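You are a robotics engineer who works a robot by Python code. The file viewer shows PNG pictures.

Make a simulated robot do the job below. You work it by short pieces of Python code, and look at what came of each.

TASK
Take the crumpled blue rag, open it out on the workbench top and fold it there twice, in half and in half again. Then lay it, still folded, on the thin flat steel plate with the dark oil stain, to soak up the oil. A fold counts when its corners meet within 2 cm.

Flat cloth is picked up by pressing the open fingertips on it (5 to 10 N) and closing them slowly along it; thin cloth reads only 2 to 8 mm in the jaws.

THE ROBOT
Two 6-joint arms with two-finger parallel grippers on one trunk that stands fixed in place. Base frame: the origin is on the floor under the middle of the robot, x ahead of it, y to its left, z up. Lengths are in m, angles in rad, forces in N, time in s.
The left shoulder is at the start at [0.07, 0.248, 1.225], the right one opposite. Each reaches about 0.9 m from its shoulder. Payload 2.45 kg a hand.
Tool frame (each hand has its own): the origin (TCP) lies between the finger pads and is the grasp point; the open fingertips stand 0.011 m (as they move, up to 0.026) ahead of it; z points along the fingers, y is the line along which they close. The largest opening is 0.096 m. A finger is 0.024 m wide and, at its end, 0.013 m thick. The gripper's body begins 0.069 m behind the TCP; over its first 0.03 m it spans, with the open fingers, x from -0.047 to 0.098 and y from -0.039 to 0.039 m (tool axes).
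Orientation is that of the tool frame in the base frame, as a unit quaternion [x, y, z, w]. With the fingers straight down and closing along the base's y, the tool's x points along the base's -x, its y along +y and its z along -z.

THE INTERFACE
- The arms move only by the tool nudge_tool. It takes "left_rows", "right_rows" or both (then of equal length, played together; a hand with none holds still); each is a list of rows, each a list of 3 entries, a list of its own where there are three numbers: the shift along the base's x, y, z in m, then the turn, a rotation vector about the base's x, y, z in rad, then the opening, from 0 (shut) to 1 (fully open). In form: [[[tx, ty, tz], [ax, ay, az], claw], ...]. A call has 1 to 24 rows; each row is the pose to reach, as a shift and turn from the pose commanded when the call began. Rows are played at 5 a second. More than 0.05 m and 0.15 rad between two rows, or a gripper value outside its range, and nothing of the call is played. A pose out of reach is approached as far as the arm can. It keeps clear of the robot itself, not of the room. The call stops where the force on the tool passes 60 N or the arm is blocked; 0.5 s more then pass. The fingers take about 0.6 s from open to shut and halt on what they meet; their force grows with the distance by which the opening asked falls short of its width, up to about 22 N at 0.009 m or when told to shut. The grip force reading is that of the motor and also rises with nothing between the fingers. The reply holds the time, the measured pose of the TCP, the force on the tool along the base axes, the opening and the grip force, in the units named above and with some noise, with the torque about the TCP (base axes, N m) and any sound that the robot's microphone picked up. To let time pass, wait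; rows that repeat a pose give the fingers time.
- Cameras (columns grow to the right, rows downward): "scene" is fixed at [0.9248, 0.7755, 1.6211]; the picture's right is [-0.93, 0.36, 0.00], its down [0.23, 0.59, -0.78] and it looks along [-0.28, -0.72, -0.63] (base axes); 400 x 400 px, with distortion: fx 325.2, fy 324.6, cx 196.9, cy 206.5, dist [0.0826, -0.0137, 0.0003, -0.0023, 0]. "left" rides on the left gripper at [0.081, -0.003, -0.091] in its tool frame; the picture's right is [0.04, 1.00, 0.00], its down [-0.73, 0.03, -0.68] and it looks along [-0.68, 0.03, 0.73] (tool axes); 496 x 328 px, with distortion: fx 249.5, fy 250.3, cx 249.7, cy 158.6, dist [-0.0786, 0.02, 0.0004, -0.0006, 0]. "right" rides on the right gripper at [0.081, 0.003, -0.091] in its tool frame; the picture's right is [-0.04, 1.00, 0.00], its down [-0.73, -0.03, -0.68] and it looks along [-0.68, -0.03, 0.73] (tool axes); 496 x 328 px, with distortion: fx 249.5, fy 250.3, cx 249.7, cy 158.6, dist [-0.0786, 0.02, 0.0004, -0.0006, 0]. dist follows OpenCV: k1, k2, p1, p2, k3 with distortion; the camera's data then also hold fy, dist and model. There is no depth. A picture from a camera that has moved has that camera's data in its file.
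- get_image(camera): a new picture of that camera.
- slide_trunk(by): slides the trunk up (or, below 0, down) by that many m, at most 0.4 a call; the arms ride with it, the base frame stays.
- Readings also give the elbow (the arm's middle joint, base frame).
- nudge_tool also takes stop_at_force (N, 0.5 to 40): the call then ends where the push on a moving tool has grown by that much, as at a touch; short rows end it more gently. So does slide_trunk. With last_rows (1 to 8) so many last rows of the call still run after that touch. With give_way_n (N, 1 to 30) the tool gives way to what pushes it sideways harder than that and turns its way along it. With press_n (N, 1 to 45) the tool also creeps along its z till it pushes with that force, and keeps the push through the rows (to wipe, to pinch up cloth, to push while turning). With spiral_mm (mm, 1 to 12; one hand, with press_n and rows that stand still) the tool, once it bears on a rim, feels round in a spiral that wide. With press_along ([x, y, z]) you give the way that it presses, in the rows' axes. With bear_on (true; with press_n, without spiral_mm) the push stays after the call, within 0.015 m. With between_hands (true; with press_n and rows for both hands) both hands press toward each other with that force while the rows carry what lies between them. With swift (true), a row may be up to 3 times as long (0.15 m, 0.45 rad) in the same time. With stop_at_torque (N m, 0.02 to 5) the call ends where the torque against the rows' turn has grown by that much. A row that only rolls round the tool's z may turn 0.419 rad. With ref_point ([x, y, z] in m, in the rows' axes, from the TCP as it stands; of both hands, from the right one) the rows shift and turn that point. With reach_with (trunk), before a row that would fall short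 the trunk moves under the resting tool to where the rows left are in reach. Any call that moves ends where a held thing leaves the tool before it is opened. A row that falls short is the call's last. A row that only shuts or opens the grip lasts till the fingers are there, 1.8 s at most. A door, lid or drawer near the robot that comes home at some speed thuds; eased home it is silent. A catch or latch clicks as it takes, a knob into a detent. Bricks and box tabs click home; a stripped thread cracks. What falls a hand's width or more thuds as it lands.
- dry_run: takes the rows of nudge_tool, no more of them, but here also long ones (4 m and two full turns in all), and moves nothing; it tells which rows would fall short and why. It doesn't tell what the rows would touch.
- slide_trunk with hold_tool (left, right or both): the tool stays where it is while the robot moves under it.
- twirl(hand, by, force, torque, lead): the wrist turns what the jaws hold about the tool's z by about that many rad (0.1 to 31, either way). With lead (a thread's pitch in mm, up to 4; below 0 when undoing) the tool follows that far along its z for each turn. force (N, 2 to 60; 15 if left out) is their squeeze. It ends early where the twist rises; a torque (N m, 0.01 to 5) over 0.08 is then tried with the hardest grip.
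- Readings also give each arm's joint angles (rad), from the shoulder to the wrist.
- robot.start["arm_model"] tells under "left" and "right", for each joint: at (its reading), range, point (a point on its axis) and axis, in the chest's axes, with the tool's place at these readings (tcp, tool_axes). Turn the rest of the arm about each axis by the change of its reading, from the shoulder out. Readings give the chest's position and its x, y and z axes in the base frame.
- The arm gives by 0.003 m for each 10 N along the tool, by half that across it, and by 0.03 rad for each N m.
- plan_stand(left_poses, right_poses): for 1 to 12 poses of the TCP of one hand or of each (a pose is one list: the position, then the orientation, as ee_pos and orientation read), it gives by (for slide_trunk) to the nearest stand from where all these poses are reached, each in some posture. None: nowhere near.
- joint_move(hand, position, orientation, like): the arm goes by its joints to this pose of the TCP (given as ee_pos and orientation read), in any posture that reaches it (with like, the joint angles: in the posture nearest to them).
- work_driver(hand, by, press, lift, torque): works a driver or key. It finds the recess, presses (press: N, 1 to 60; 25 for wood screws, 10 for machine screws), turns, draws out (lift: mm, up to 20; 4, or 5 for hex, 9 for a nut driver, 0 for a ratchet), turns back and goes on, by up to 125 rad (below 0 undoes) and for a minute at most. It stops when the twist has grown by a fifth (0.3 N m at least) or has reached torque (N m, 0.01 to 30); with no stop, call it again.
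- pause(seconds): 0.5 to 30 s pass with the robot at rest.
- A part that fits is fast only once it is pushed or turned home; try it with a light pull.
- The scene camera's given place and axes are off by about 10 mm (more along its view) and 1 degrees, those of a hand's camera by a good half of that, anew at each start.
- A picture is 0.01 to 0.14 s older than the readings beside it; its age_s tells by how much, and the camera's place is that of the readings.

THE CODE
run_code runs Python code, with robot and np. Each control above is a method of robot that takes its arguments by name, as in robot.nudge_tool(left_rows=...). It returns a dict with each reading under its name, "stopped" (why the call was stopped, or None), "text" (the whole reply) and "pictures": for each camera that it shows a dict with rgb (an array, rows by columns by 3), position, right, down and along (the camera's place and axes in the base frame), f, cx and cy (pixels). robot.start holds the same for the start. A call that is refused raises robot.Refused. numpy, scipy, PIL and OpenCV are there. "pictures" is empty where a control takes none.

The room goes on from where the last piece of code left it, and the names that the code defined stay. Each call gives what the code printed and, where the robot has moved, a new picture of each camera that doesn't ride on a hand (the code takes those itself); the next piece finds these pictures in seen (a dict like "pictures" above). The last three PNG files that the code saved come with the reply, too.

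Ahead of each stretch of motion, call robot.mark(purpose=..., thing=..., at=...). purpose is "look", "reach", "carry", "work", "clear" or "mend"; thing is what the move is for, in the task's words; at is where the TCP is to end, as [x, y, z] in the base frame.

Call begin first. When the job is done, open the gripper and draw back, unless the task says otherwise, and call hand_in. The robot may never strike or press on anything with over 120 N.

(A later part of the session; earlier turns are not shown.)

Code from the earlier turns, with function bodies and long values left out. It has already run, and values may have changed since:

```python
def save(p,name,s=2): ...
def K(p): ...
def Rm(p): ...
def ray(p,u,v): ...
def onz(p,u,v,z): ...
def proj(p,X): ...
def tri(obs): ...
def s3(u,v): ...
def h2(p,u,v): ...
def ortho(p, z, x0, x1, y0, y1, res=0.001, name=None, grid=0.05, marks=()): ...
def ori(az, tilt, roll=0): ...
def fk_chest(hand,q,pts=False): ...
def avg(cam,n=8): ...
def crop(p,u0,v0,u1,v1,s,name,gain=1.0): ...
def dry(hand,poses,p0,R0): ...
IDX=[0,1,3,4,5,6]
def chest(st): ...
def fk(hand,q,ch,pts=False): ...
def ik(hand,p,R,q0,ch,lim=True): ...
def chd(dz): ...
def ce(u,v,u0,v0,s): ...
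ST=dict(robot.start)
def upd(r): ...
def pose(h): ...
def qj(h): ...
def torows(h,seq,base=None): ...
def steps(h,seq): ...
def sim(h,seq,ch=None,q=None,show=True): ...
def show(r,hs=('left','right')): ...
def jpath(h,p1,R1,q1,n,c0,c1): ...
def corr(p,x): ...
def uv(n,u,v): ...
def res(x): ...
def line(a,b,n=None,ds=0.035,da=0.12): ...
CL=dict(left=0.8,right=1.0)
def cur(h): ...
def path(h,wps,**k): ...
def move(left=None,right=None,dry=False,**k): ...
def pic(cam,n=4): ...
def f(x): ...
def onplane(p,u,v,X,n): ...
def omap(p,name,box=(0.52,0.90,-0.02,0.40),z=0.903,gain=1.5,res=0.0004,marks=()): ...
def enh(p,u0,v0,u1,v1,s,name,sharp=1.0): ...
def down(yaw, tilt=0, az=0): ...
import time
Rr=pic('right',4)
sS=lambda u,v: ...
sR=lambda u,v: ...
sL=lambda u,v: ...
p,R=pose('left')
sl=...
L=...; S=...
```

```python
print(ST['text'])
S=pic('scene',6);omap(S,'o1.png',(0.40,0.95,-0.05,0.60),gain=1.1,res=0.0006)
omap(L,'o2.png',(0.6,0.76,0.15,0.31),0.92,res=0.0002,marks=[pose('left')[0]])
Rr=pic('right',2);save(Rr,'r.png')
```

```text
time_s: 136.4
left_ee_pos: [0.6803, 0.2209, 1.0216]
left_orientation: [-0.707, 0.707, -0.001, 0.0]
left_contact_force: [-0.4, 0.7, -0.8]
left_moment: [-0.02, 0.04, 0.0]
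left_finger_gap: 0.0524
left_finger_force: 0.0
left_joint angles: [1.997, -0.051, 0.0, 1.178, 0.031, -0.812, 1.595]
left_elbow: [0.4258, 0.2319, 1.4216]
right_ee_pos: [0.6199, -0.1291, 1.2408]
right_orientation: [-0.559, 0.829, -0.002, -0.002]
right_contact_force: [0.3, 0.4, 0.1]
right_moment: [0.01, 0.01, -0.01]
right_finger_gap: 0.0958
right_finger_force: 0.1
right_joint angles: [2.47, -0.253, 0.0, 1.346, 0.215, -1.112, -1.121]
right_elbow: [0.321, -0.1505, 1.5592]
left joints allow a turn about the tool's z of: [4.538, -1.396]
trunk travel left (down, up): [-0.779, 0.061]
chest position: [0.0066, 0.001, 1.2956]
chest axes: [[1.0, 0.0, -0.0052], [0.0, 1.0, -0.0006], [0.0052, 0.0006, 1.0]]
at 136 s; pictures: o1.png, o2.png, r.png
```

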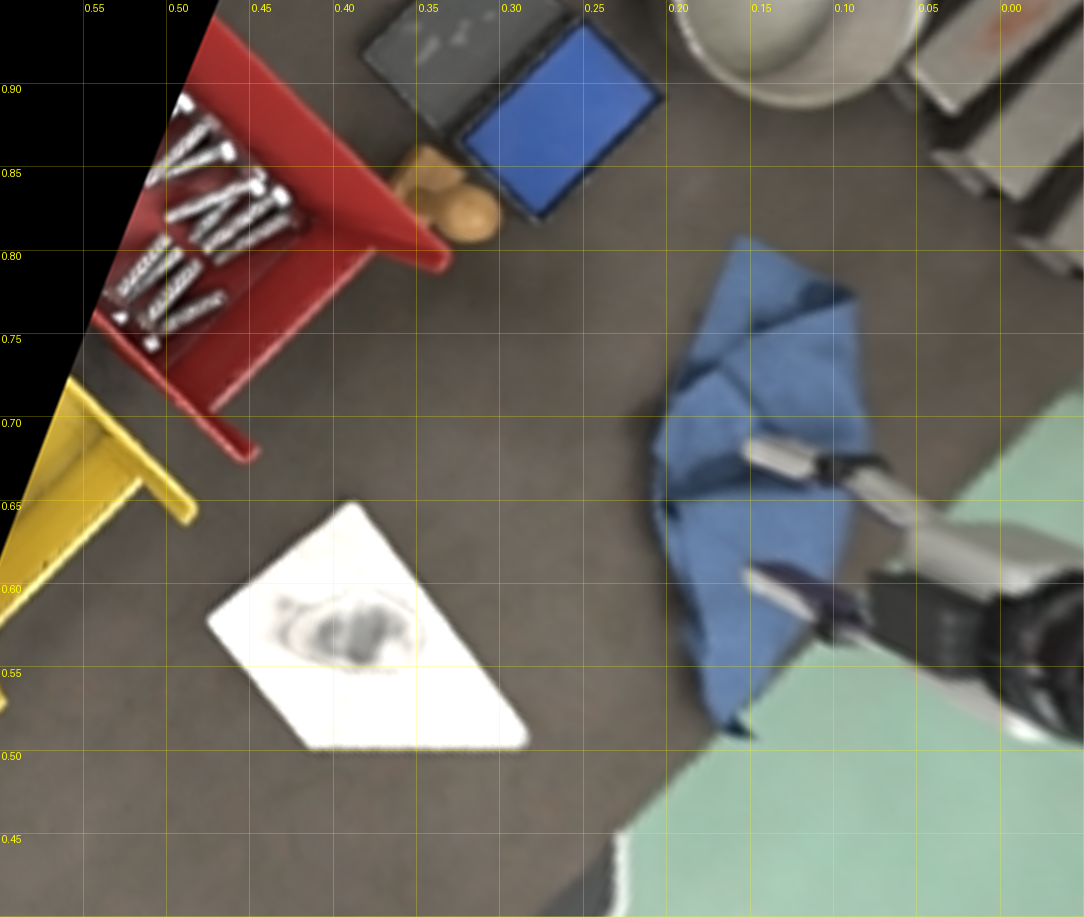

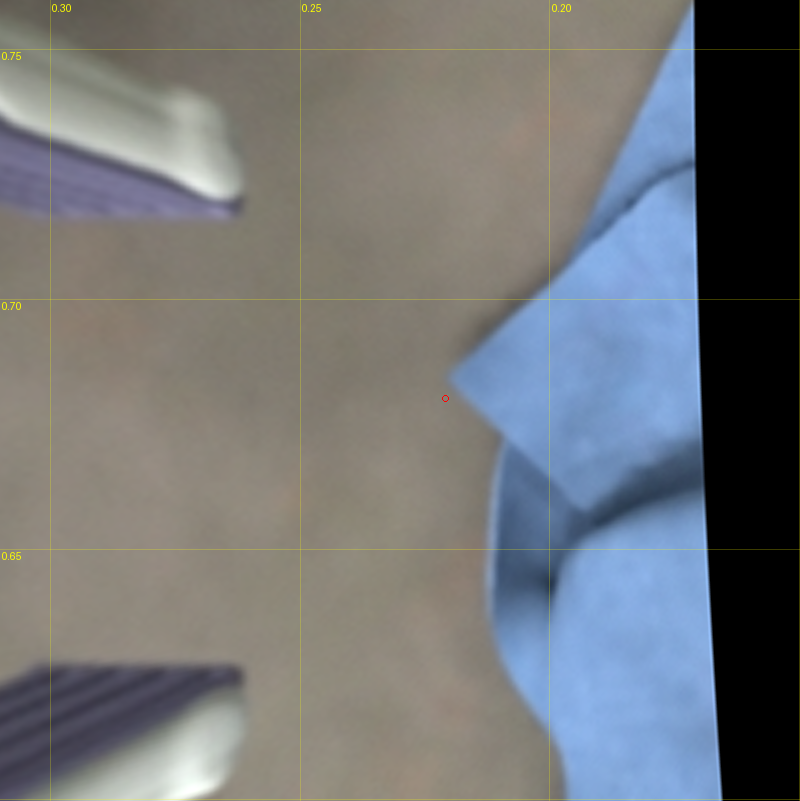

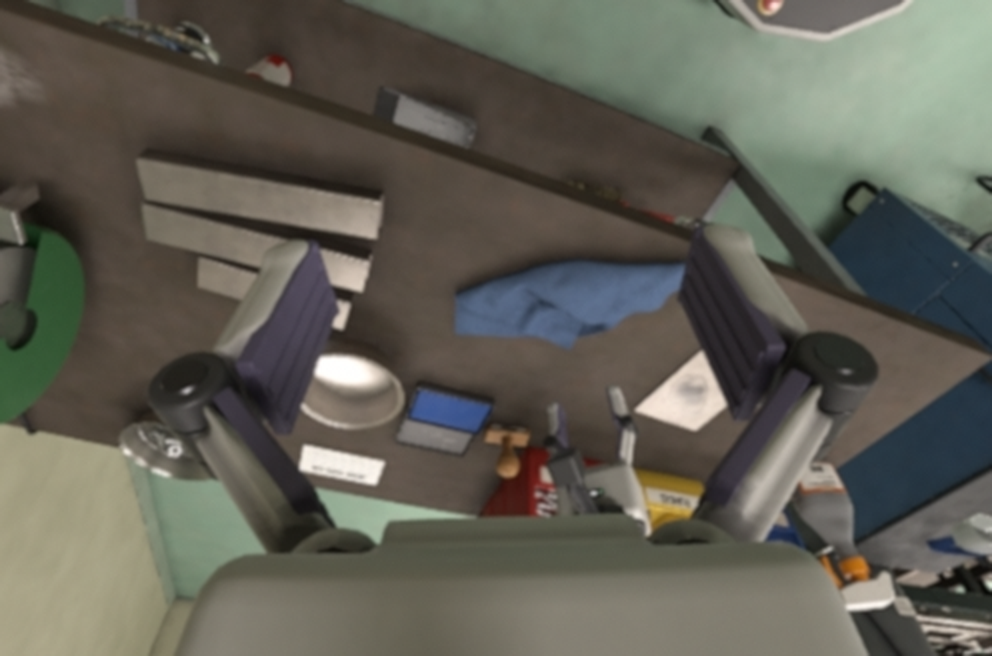

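```python
Rg=down(90);pg=np.array([0.685,0.203,0.933])
sl=path('left',[([0.685,0.205,0.965],Rg,0.6,3),(pg,Rg,0.6,3)])
move(left=sl)
L=pic('left',1);save(L,'l0.png')
sl=path('left',[(pg,Rg,0.0,6),(pg,Rg,0,1)])
move(left=sl)
L=pic('left',1);save(L,'l.png')
```

```text
stopped None t 138.2
left [0.6851, 0.2022, 0.9336] F [0.2, -0.3, 0.3] gap 0.0572 0.1 q [1.794, -0.082, 0.0, 1.035, 0.019, -0.749, 1.635]
chest [0.0061, 0.0007, 1.2956] []
stopped None t 139.7
left [0.6837, 0.204, 0.933] F [-1.3, -0.8, -0.3] gap 0.0 0.0 q [1.791, -0.079, 0.0, 1.03, 0.026, -0.756, 1.627]
chest [0.0061, 0.0007, 1.2956] []
at 140 s; pictures: scene, l0.png, l.png
```

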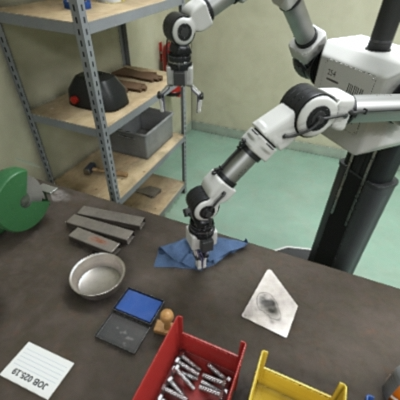

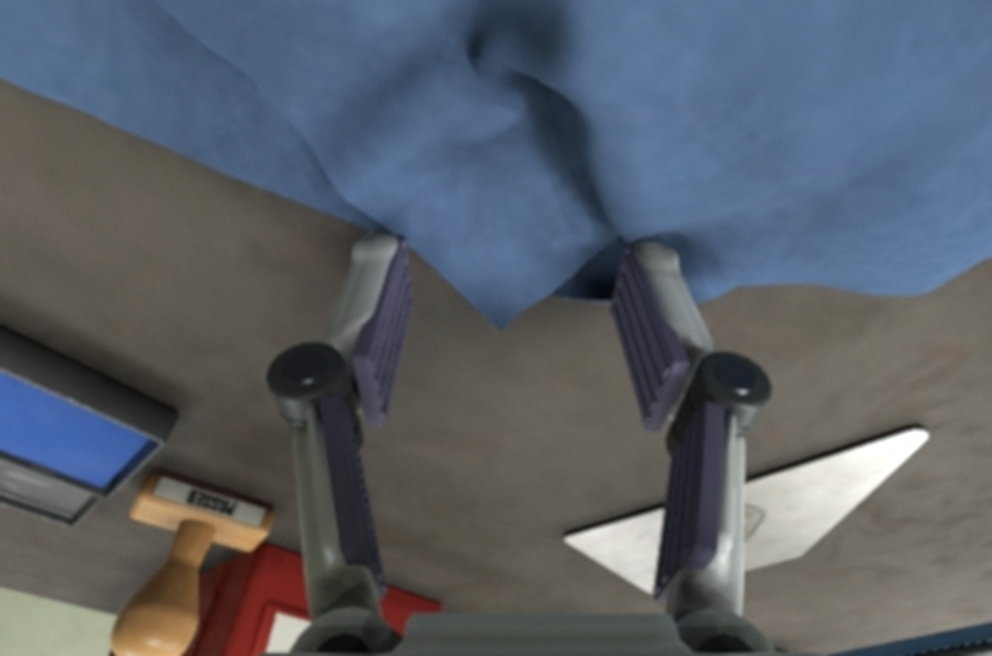

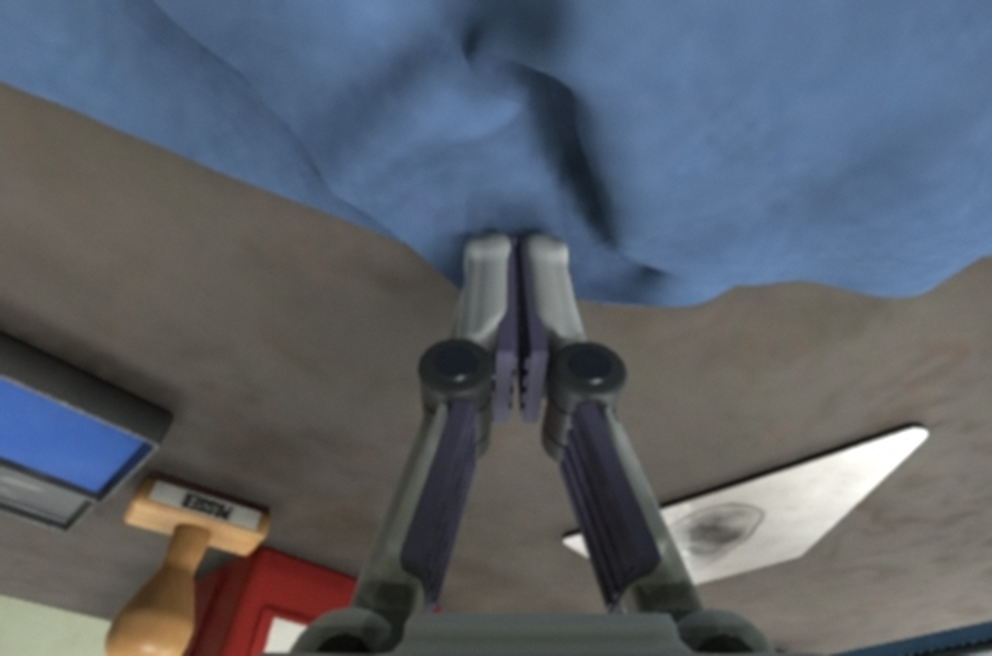

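```python
robot.mark(purpose='mend',thing='corner of the blue rag',at=[0.685,0.2,0.927])
pg=np.array([0.685,0.199,0.934])
move(left=path('left',[(pg,Rg,0.40,2),(pg-[0,0,0.004],Rg,0.40,1)]))
p,R=pose('left')
def pinch(h,c0,n_wait=3,n_close=8,f=6,**k):
    rows=[[[0,0,0],[0,0,0],c0]]*n_wait+[[[0,0,0],[0,0,0],float(c0*(1-(i+1)/n_close))] for i in range(n_close)]+[[[0,0,0],[0,0,0],0.0]]
    r=upd(getattr(robot,'nudge_tool')(**{h+'_rows':rows},press_n=f,**k));CL[h]=0;show(r,(h,));return r
r=pinch('left',0.40);print(r['text'][:300])
L=pic('left',1);save(L,'l.png')
```

```text
stopped None t 140.7
left [0.6856, 0.2003, 0.9294] F [0.8, 0.0, 2.4] gap 0.0381 0.3 q [1.778, -0.086, 0.0, 1.012, 0.028, -0.763, 1.634]
chest [0.0061, 0.0007, 1.2957] []
stopped None t 163.8
left [0.6856, 0.1993, 0.9277] F [0.2, 1.4, 5.9] gap 0.0049 5.6 q [1.775, -0.087, 0.0, 1.009, 0.026, -0.761, 1.641]
chest [0.0064, -0.0006, 1.2943] []
time_s: 163.8
left_ee_pos: [0.6856, 0.1993, 0.9277]
left_orientation: [0.709, -0.705, 0.0, 0.0]
left_contact_force: [0.2, 1.4, 5.9]
left_mean force: [0.19, 0.38, 5.94]
left_moment: [-0.02, -0.05, 0.02]
left_finger_gap: 0.0049
left_finger_force: 5.6
left_joint angles: [1.775, -0.087, 0.0, 1.009, 0.02
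at 164 s; pictures: scene, l.png
```

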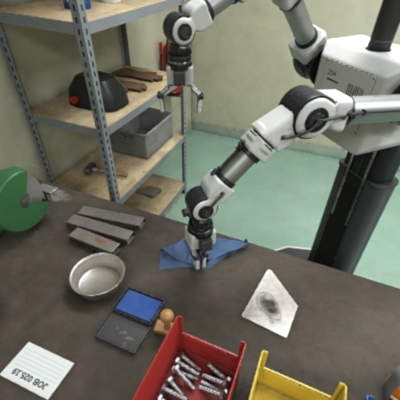

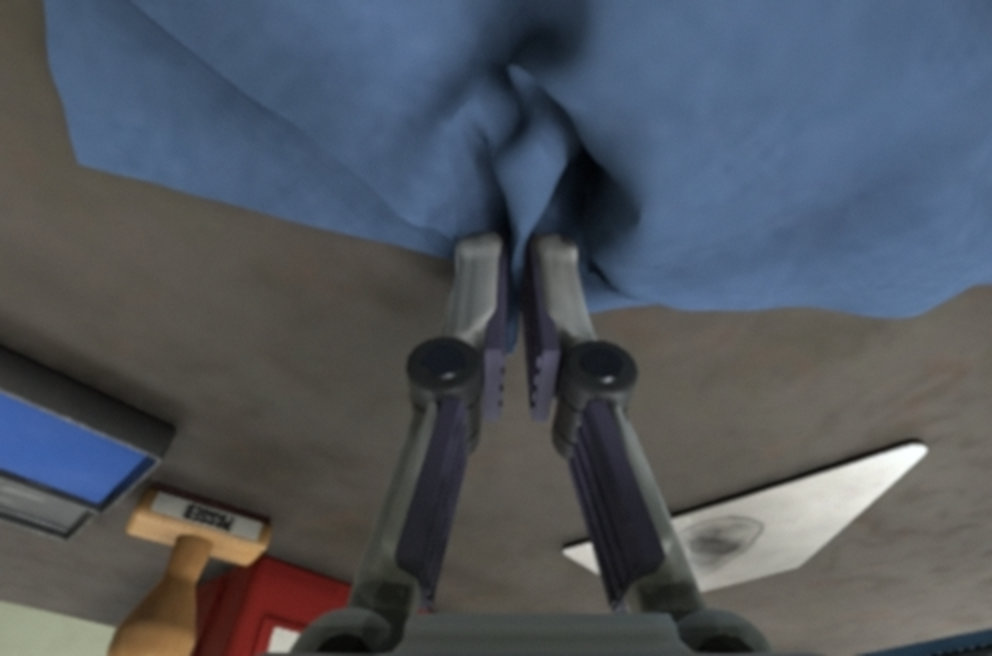

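```python
robot.mark(purpose='work',thing='open out the blue rag on the workbench top',at=[0.685,0.35,0.95])
sl=path('left',[([0.685,0.202,0.945],Rg,0,2),([0.685,0.24,1.0],Rg,0,3)])
move(left=sl)
L=pic('left',1);save(L,'l.png');S=pic('scene',2);enh(S,148,200,262,290,10,'s.png',0.6);Rr=pic('right',1);enh(Rr,215,115,365,235,8,'r.png',0.6)
```

```text
stopped None t 165.3
left [0.6835, 0.2415, 0.998] F [0.2, -0.1, 0.8] gap 0.0044 5.2 q [1.937, -0.014, 0.0, 1.131, 0.009, -0.801, 1.571]
chest [0.006, 0.0013, 1.2945] []
at 165 s; pictures: scene, l.png, s.png, r.png
```

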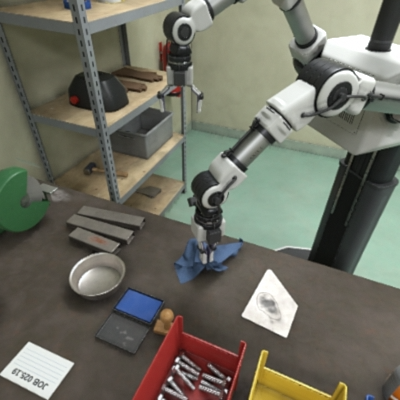

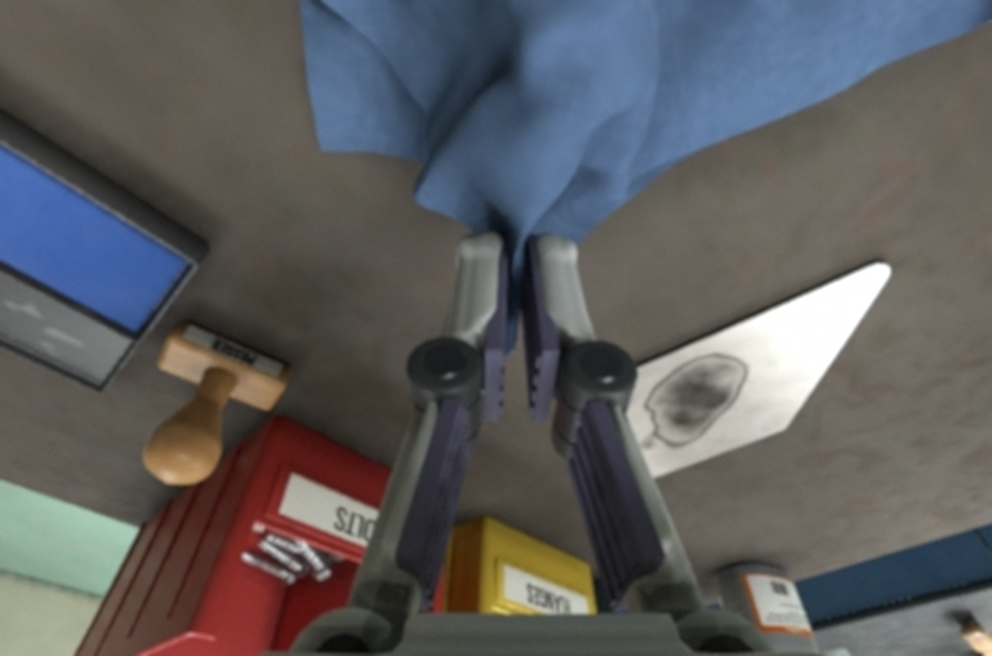

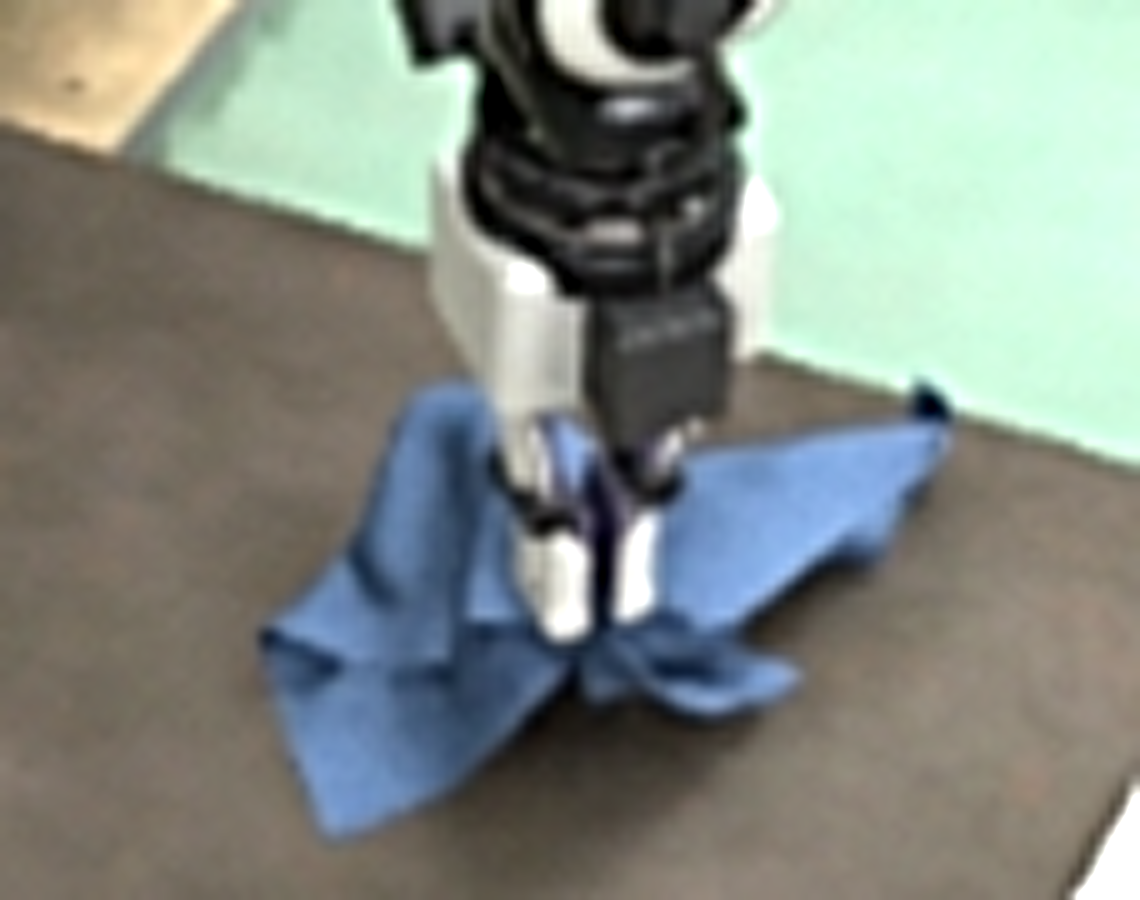

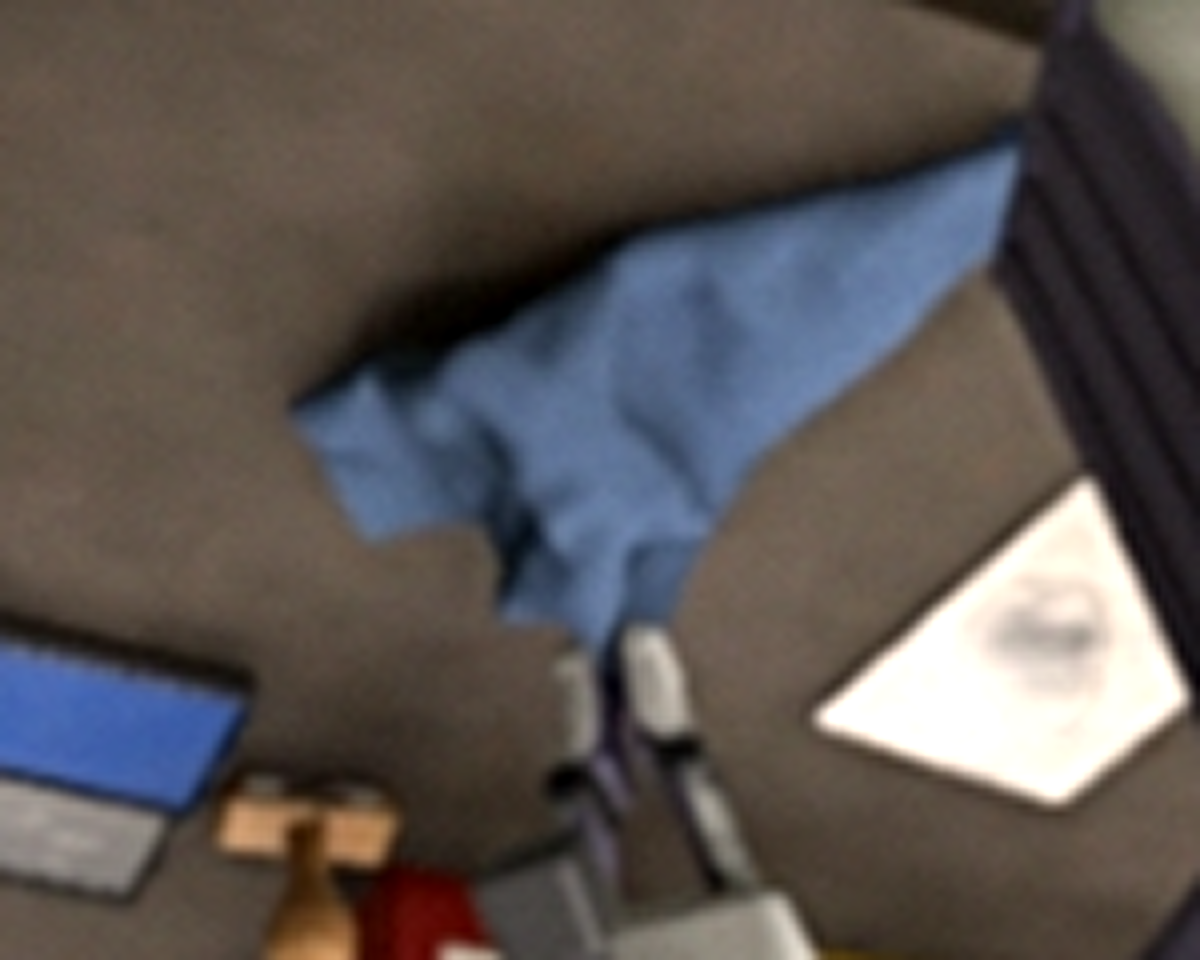

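```python
S=pic('scene',10);enh(S,168,230,248,290,15,'s.png',0.9);L=pic('left',4);enh(L,140,0,380,190,6,'l.png',0.8)
print(proj(S,[[0.685,0.24,0.973]]),onz(S,*ce(800,680,148,200,10),0.905),onz(S,*ce(800,680,148,200,10),0.93),onz(S,*ce(335,840,148,200,10),0.905))
```

```text
[[205.4467 258.1886]] [0.6144 0.2399 0.905 ] [0.6253 0.2584 0.93  ] [0.7568 0.2442 0.905 ]
at 165 s; pictures: s.png, l.png
```

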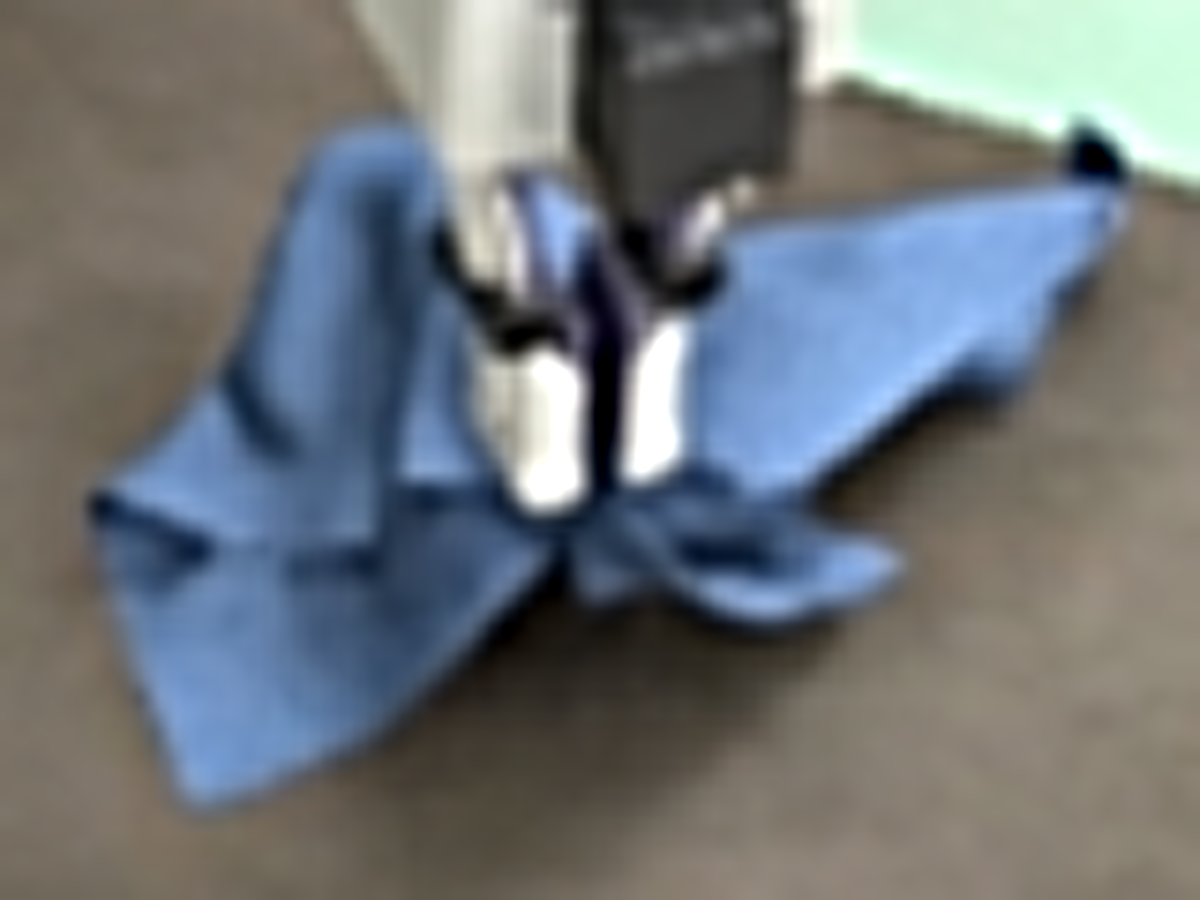

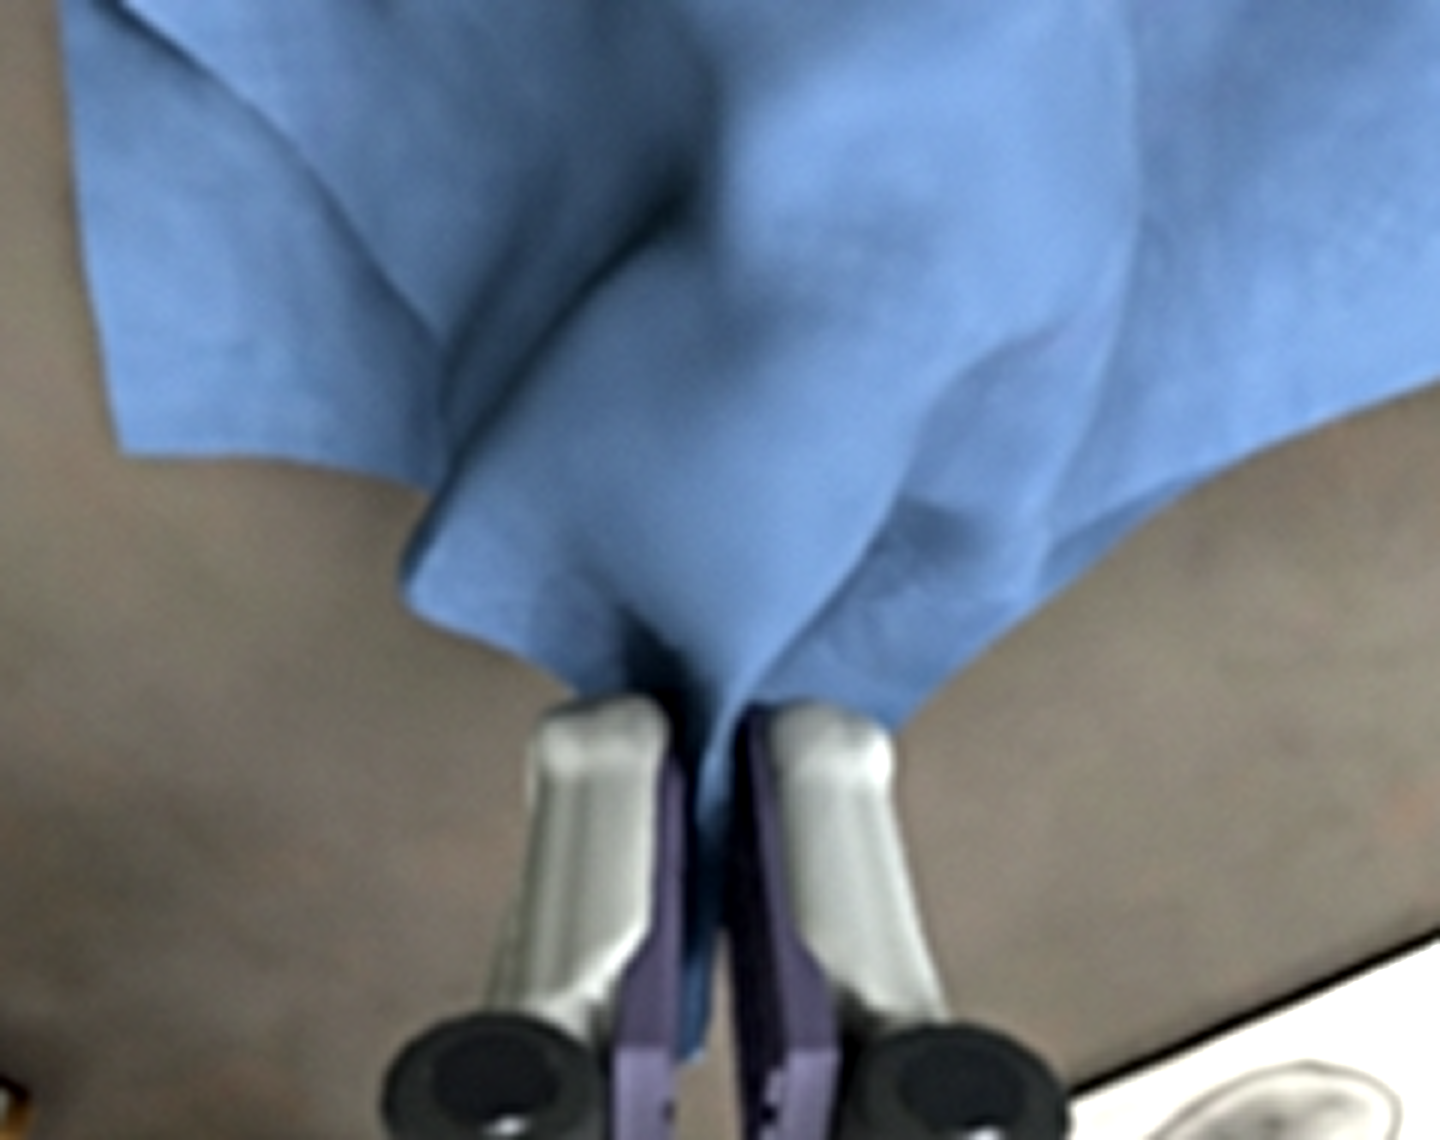

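```python
sl=path('left',[([0.69,0.20,1.10],down(90,3,-30),0,4),([0.70,0.14,1.20],down(90,10,-40),0,4),([0.70,0.12,1.25],down(90,15,-40),0,3)])
sim('left',sl[::4]+sl[-1:])
if move(left=sl,dry=True):
    robot.mark(purpose='work',thing='open out the blue rag between both hands',at=[0.70,0.12,1.25])
    move(left=sl);time.sleep(2)
    L=pic('left',1);save(L,'l.png');S=pic('scene',1);enh(S,140,140,240,280,7,'s.png',0.4);Rr=pic('right',1);save(Rr,'r.png')
```

```text
[0.685 0.231 1.024] [ 1.97 -0.03  1.13  0.03 -0.83  1.58] 
[0.692 0.185 1.125] [ 2.15 -0.1   1.16  0.12 -0.93  1.59] 
[0.7   0.133 1.217] [ 2.29 -0.16  1.12  0.26 -1.    1.58] 
[0.7  0.12 1.25] [ 2.34 -0.18  1.13  0.31 -1.    1.57] 
11 [(np.float64(0.0293), 0.0308)] every row is in reach
stopped None t 168.4
left [0.7003, 0.1188, 1.25] F [0.4, 0.7, -0.1] gap 0.0044 5.6 q [2.356, -0.182, 0.0, 1.141, 0.312, -1.0, 1.574]
chest [0.0063, 0.0006, 1.2953] []
at 170 s; pictures: scene, l.png, s.png, r.png
```

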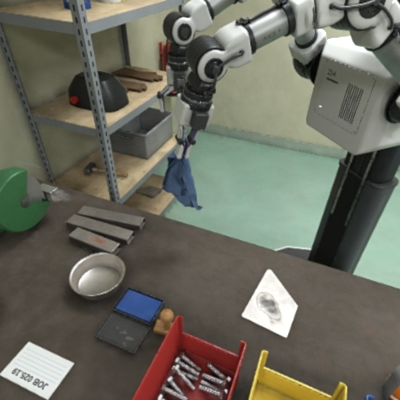

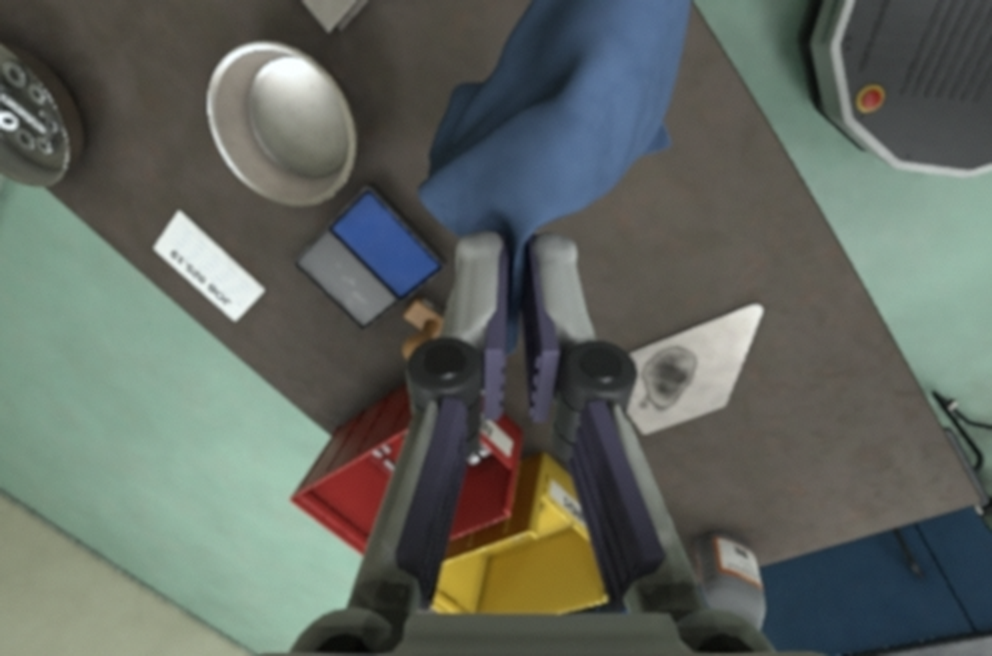

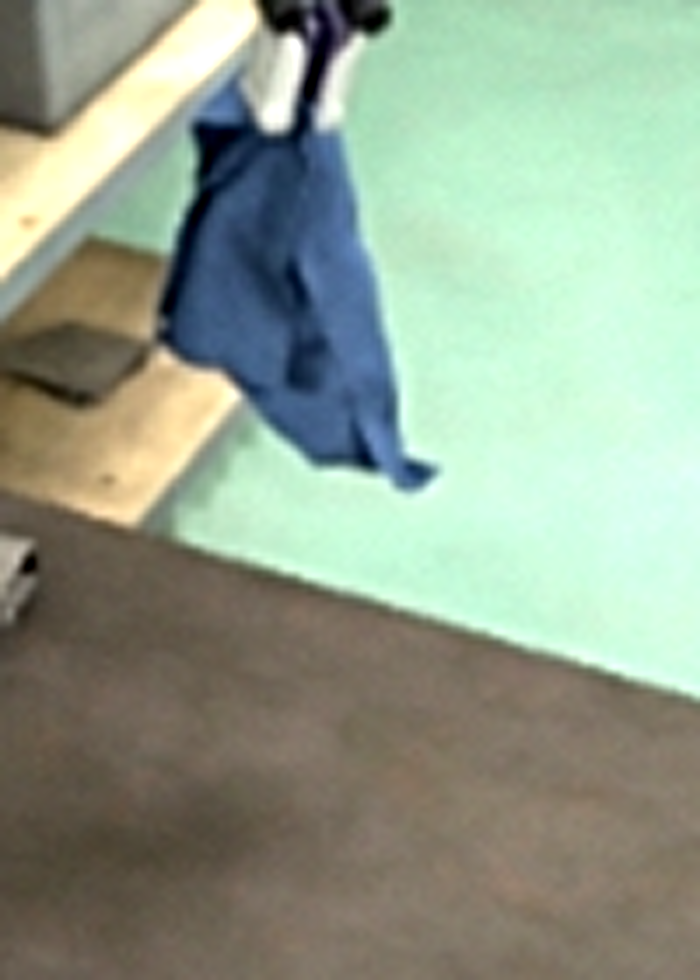

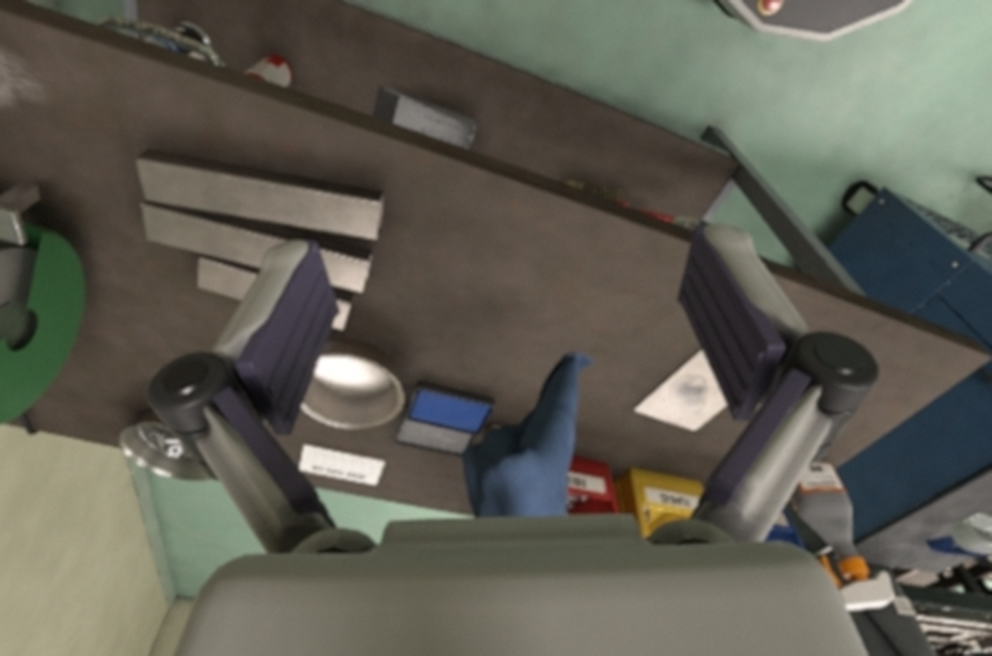

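```python
S=pic('scene',2);Rr=pic('right',2)
enh(S,155,140,215,220,12,'s.png',0.5);enh(Rr,222,165,312,265,10,'r.png',0.5)
ch=chest(ST)
for p,az,t,ro,q0 in [((0.66,0.05,1.07),70,85,0,[2,-.1,0,1.3,1.5,-1,-1.5]),((0.66,0.05,1.07),90,85,0,[2,-.1,0,1.3,1.5,-1,-1.5]),((0.66,0.05,1.07),50,75,0,[2,-.1,0,1.3,1.5,-1,-1.5]),
  ((0.68,0.05,1.27),80,85,180,[2,-.1,0,1.3,1.5,-1,1.5]),((0.62,0.06,1.15),85,80,180,[2,-.1,0,1.3,1.5,-1,1.5]),((0.82,0.04,0.935),55,60,180,[2,-.1,0,1.3,1.5,-1,1.5]),((0.82,0.04,0.935),70,65,180,[2,-.1,0,1.3,1.5,-1,1.5]),((0.62,0.07,0.935),85,65,180,[2,-.1,0,1.3,1.5,-1,1.5])]:
    for dz in (0,-0.15):
        q,e=ik('right',np.array(p),ori(az,t,ro),q0,(ch[0]+[0,0,dz],ch[1]));print(p,az,t,ro,dz,q[IDX].round(2),round(e,4))
```

```text
(0.66, 0.05, 1.07) 70 85 0 0 [ 1.83 -0.23  1.4   2.09 -1.31 -2.74] 0.0
(0.66, 0.05, 1.07) 70 85 0 -0.15 [ 2.18 -0.26  1.57  2.07 -1.3  -2.55] 0.0
(0.66, 0.05, 1.07) 90 85 0 0 [ 1.7  -0.17  1.02  1.66 -1.42 -2.47] 0.0
(0.66, 0.05, 1.07) 90 85 0 -0.15 [ 2.04 -0.18  1.23  1.68 -1.45 -2.34] 0.0
(0.66, 0.05, 1.07) 50 75 0 0 [ 1.99 -0.39  1.66  2.55 -1.13 -2.83] 0.0
(0.66, 0.05, 1.07) 50 75 0 -0.15 [ 2.34 -0.4   1.76  2.38 -1.06 -2.54] 0.0093
(0.68, 0.05, 1.27) 80 85 180 0 [ 2.16 -0.2   1.33  1.82 -1.33  0.83] 0.0
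(0.68, 0.05, 1.27) 80 85 180 -0.15 [ 2.38 -0.19  1.23  1.74 -1.31  1.15] 0.0
(0.62, 0.06, 1.15) 85 80 180 0 [ 2.04 -0.25  1.48  1.79 -1.35  0.57] 0.0
(0.62, 0.06, 1.15) 85 80 180 -0.15 [ 2.34 -0.25  1.52  1.75 -1.38  0.83] 0.0
(0.82, 0.04, 0.935) 55 60 180 0 [ 1.27 -0.21  0.18  1.26 -0.59  1.46] 0.0162
(0.82, 0.04, 0.935) 55 60 180 -0.15 [ 1.72 -0.22  0.67  1.42 -0.65  1.37] 0.0
(0.82, 0.04, 0.935) 70 65 180 0 [ 1.27 -0.17  0.18  1.33 -0.79  1.27] 0.0431
(0.82, 0.04, 0.935) 70 65 180 -0.15 [ 1.48 -0.17  0.18  1.21 -0.96  1.51] 0.0107
(0.62, 0.07, 0.935) 85 65 180 0 [ 1.63 -0.25  1.14  1.66 -1.04  0.53] 0.0
(0.62, 0.07, 0.935) 85 65 180 -0.15 [ 2.   -0.3   1.43  1.68 -1.12  0.63] 0.0
at 170 s; pictures: s.png, r.png
```

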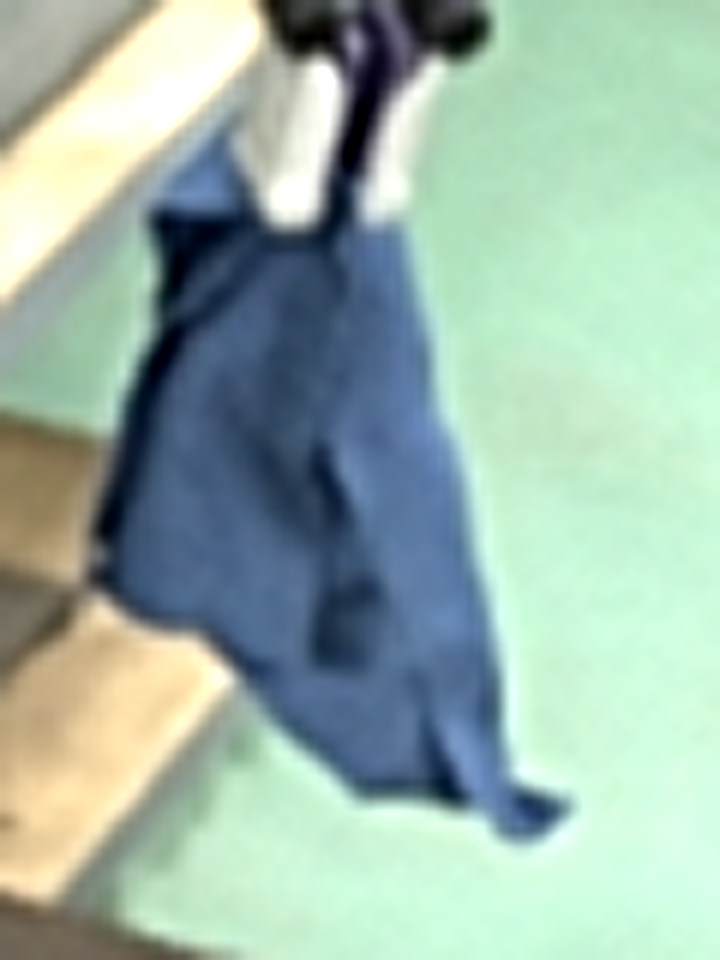

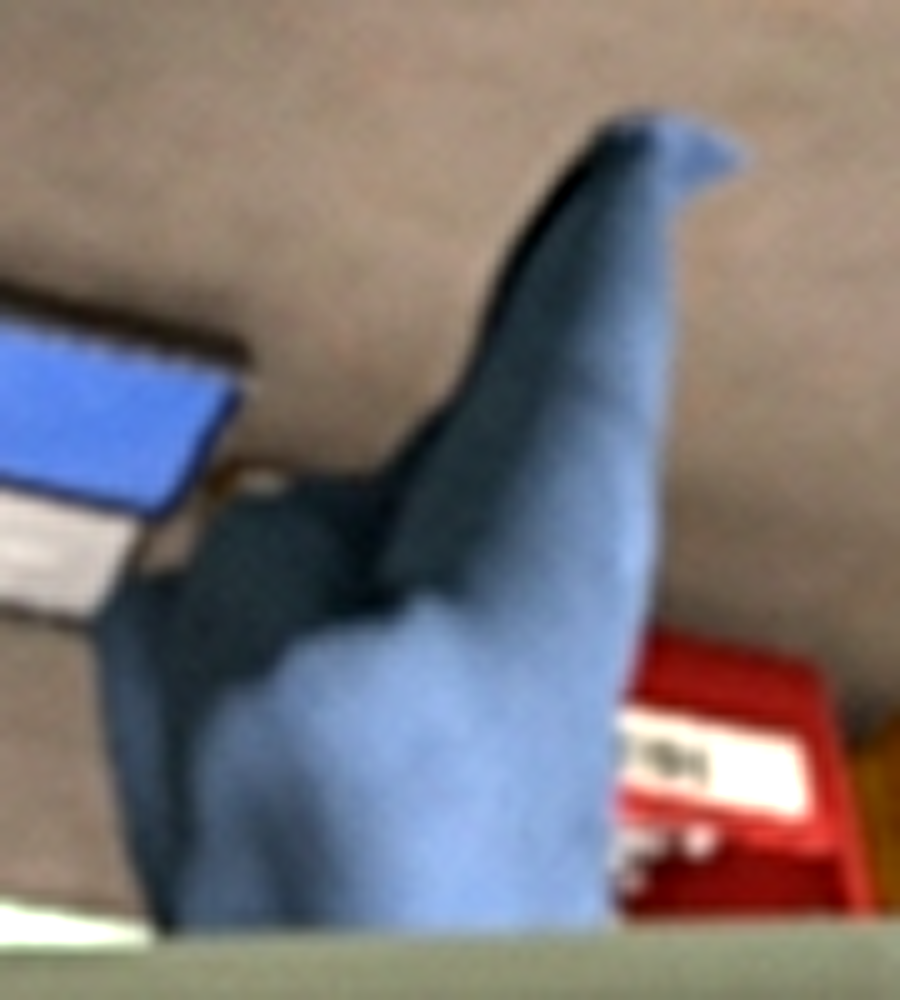

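```python
sS=lambda u,v:(S,*ce(u,v,155,140,12));sR=lambda u,v:(Rr,*ce(u,v,222,165,10))
for n,o in dict(B=[sS(572,805),sR(745,158)],bend=[sS(520,840),sR(650,115)],x=[sS(355,795),sR(440,410)],D=[sS(92,582),sR(100,630)],A=[sS(335,665),sR(250,480)]).items(): print(n,*tri(o))
for tgt,az,t in [((0.655,0.005,1.065),85,85),((0.655,0.005,1.065),90,90)]:
    sr=jpath('right',np.array(tgt),ori(az,t,0),[1.7,-.17,0,1.0,1.66,-1.4,-2.4],14,1,0.6)
    o=sim('right',sr[::3]+sr[-1:]);move(right=sr,dry=True)
    print([fk('right',q,chest(ST),True)[2][5].round(3) for q,e in o])
```

```text
B [0.6444 0.1172 1.0459] [0.0006, 0.0006]
bend [0.6572 0.1124 1.035 ] [0.0008, 0.0008]
x [0.7039 0.1272 1.0736] [0.001, 0.001]
D [0.7514 0.0952 1.1235] [0.0004, 0.0004]
A [0.7143 0.1045 1.0986] [0.0144, 0.0144]
goal [ 1.7476 -0.0934  0.      1.1854  1.6845 -1.4149 -2.5809] 3.772369352312158e-11
[ 0.615 -0.113  1.219] [ 2.4  -0.24  1.32  0.32 -1.14 -1.22] 
[ 0.606 -0.062  1.166] [ 2.25 -0.21  1.29  0.63 -1.2  -1.53] 
[ 0.607 -0.02   1.131] [ 2.1  -0.17  1.25  0.95 -1.27 -1.85] 
[0.621 0.006 1.104] [ 1.95 -0.14  1.22  1.26 -1.33 -2.16] 
[0.646 0.009 1.076] [ 1.8  -0.1   1.19  1.58 -1.39 -2.48] 
[0.655 0.005 1.065] [ 1.75 -0.09  1.19  1.68 -1.41 -2.58] 
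14 [(np.float64(0.0284), 0.132)] every row is in reach
[array([ 0.628, -0.134,  1.424]), array([ 0.649, -0.148,  1.349]), array([ 0.659, -0.162,  1.271]), array([ 0.658, -0.178,  1.191]), array([ 0.644, -0.194,  1.11 ]), array([ 0.637, -0.2  ,  1.083])]
goal [ 1.6638 -0.0839  0.      1.0348  1.6424 -1.5274 -2.5153] 2.4251529176896015e-08
[ 0.617 -0.112  1.218] [ 2.4  -0.24  1.31  0.31 -1.14 -1.22] 
[ 0.61  -0.061  1.165] [ 2.23 -0.2   1.24  0.62 -1.23 -1.52] 
[ 0.612 -0.019  1.129] [ 2.06 -0.17  1.18  0.93 -1.32 -1.81] 
[0.625 0.007 1.102] [ 1.89 -0.13  1.12  1.23 -1.41 -2.11] 
[0.647 0.01  1.075] [ 1.72 -0.1   1.05  1.54 -1.5  -2.41] 
[0.655 0.005 1.065] [ 1.66 -0.08  1.03  1.64 -1.53 -2.52] 
14 [(np.float64(0.0285), 0.1338)] every row is in reach
[array([ 0.63 , -0.133,  1.424]), array([ 0.657, -0.146,  1.347]), array([ 0.672, -0.161,  1.265]), array([ 0.674, -0.178,  1.18 ]), array([ 0.662, -0.195,  1.094]), array([ 0.655, -0.202,  1.065])]
at 170 s; pictures: scene
```

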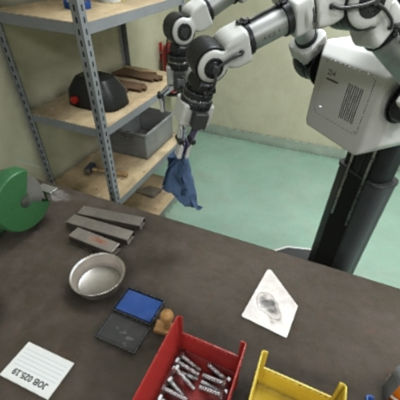

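```python
sr=jpath('right',np.array([0.655,-0.01,1.065]),ori(88,88,0),[1.7,-.17,0,1.0,1.66,-1.4,-2.4],14,1,0.65)
sl=path('left',[([0.70,0.075,1.26],down(90,19,-52),0,9)])
sim('left',sl[-1:])
if move(left=sl,right=sr,dry=True):
    robot.mark(purpose='reach',thing='lowest corner of the blue rag',at=[0.657,0.06,1.06])
    move(left=sl,right=sr);time.sleep(2)
    S=pic('scene',1);enh(S,140,120,220,220,9,'s.png',0.4);Rr=pic('right',1);save(Rr,'r.png')
```

```text
goal [ 1.7007 -0.0595  0.      1.1047  1.6328 -1.495  -2.5474] 6.152188676860236e-13
[0.7   0.075 1.26 ] [ 2.34 -0.22  1.1   0.44 -1.02  1.56] 
14 [(np.float64(0.005), 0.0106), (np.float64(0.0278), 0.1334)] every row is in reach
stopped None t 174.0
left [0.701, 0.075, 1.2607] F [0.5, -0.1, -0.7] gap 0.0044 5.0 q [2.361, -0.223, 0.0, 1.121, 0.454, -1.011, 1.546]
right [0.6555, -0.0108, 1.0656] F [0.3, -0.3, 0.1] gap 0.0618 0.1 q [1.717, -0.059, 0.0, 1.133, 1.635, -1.496, -2.559]
chest [0.0067, 0.0001, 1.2953] []
at 174 s; pictures: scene, s.png, r.png
```

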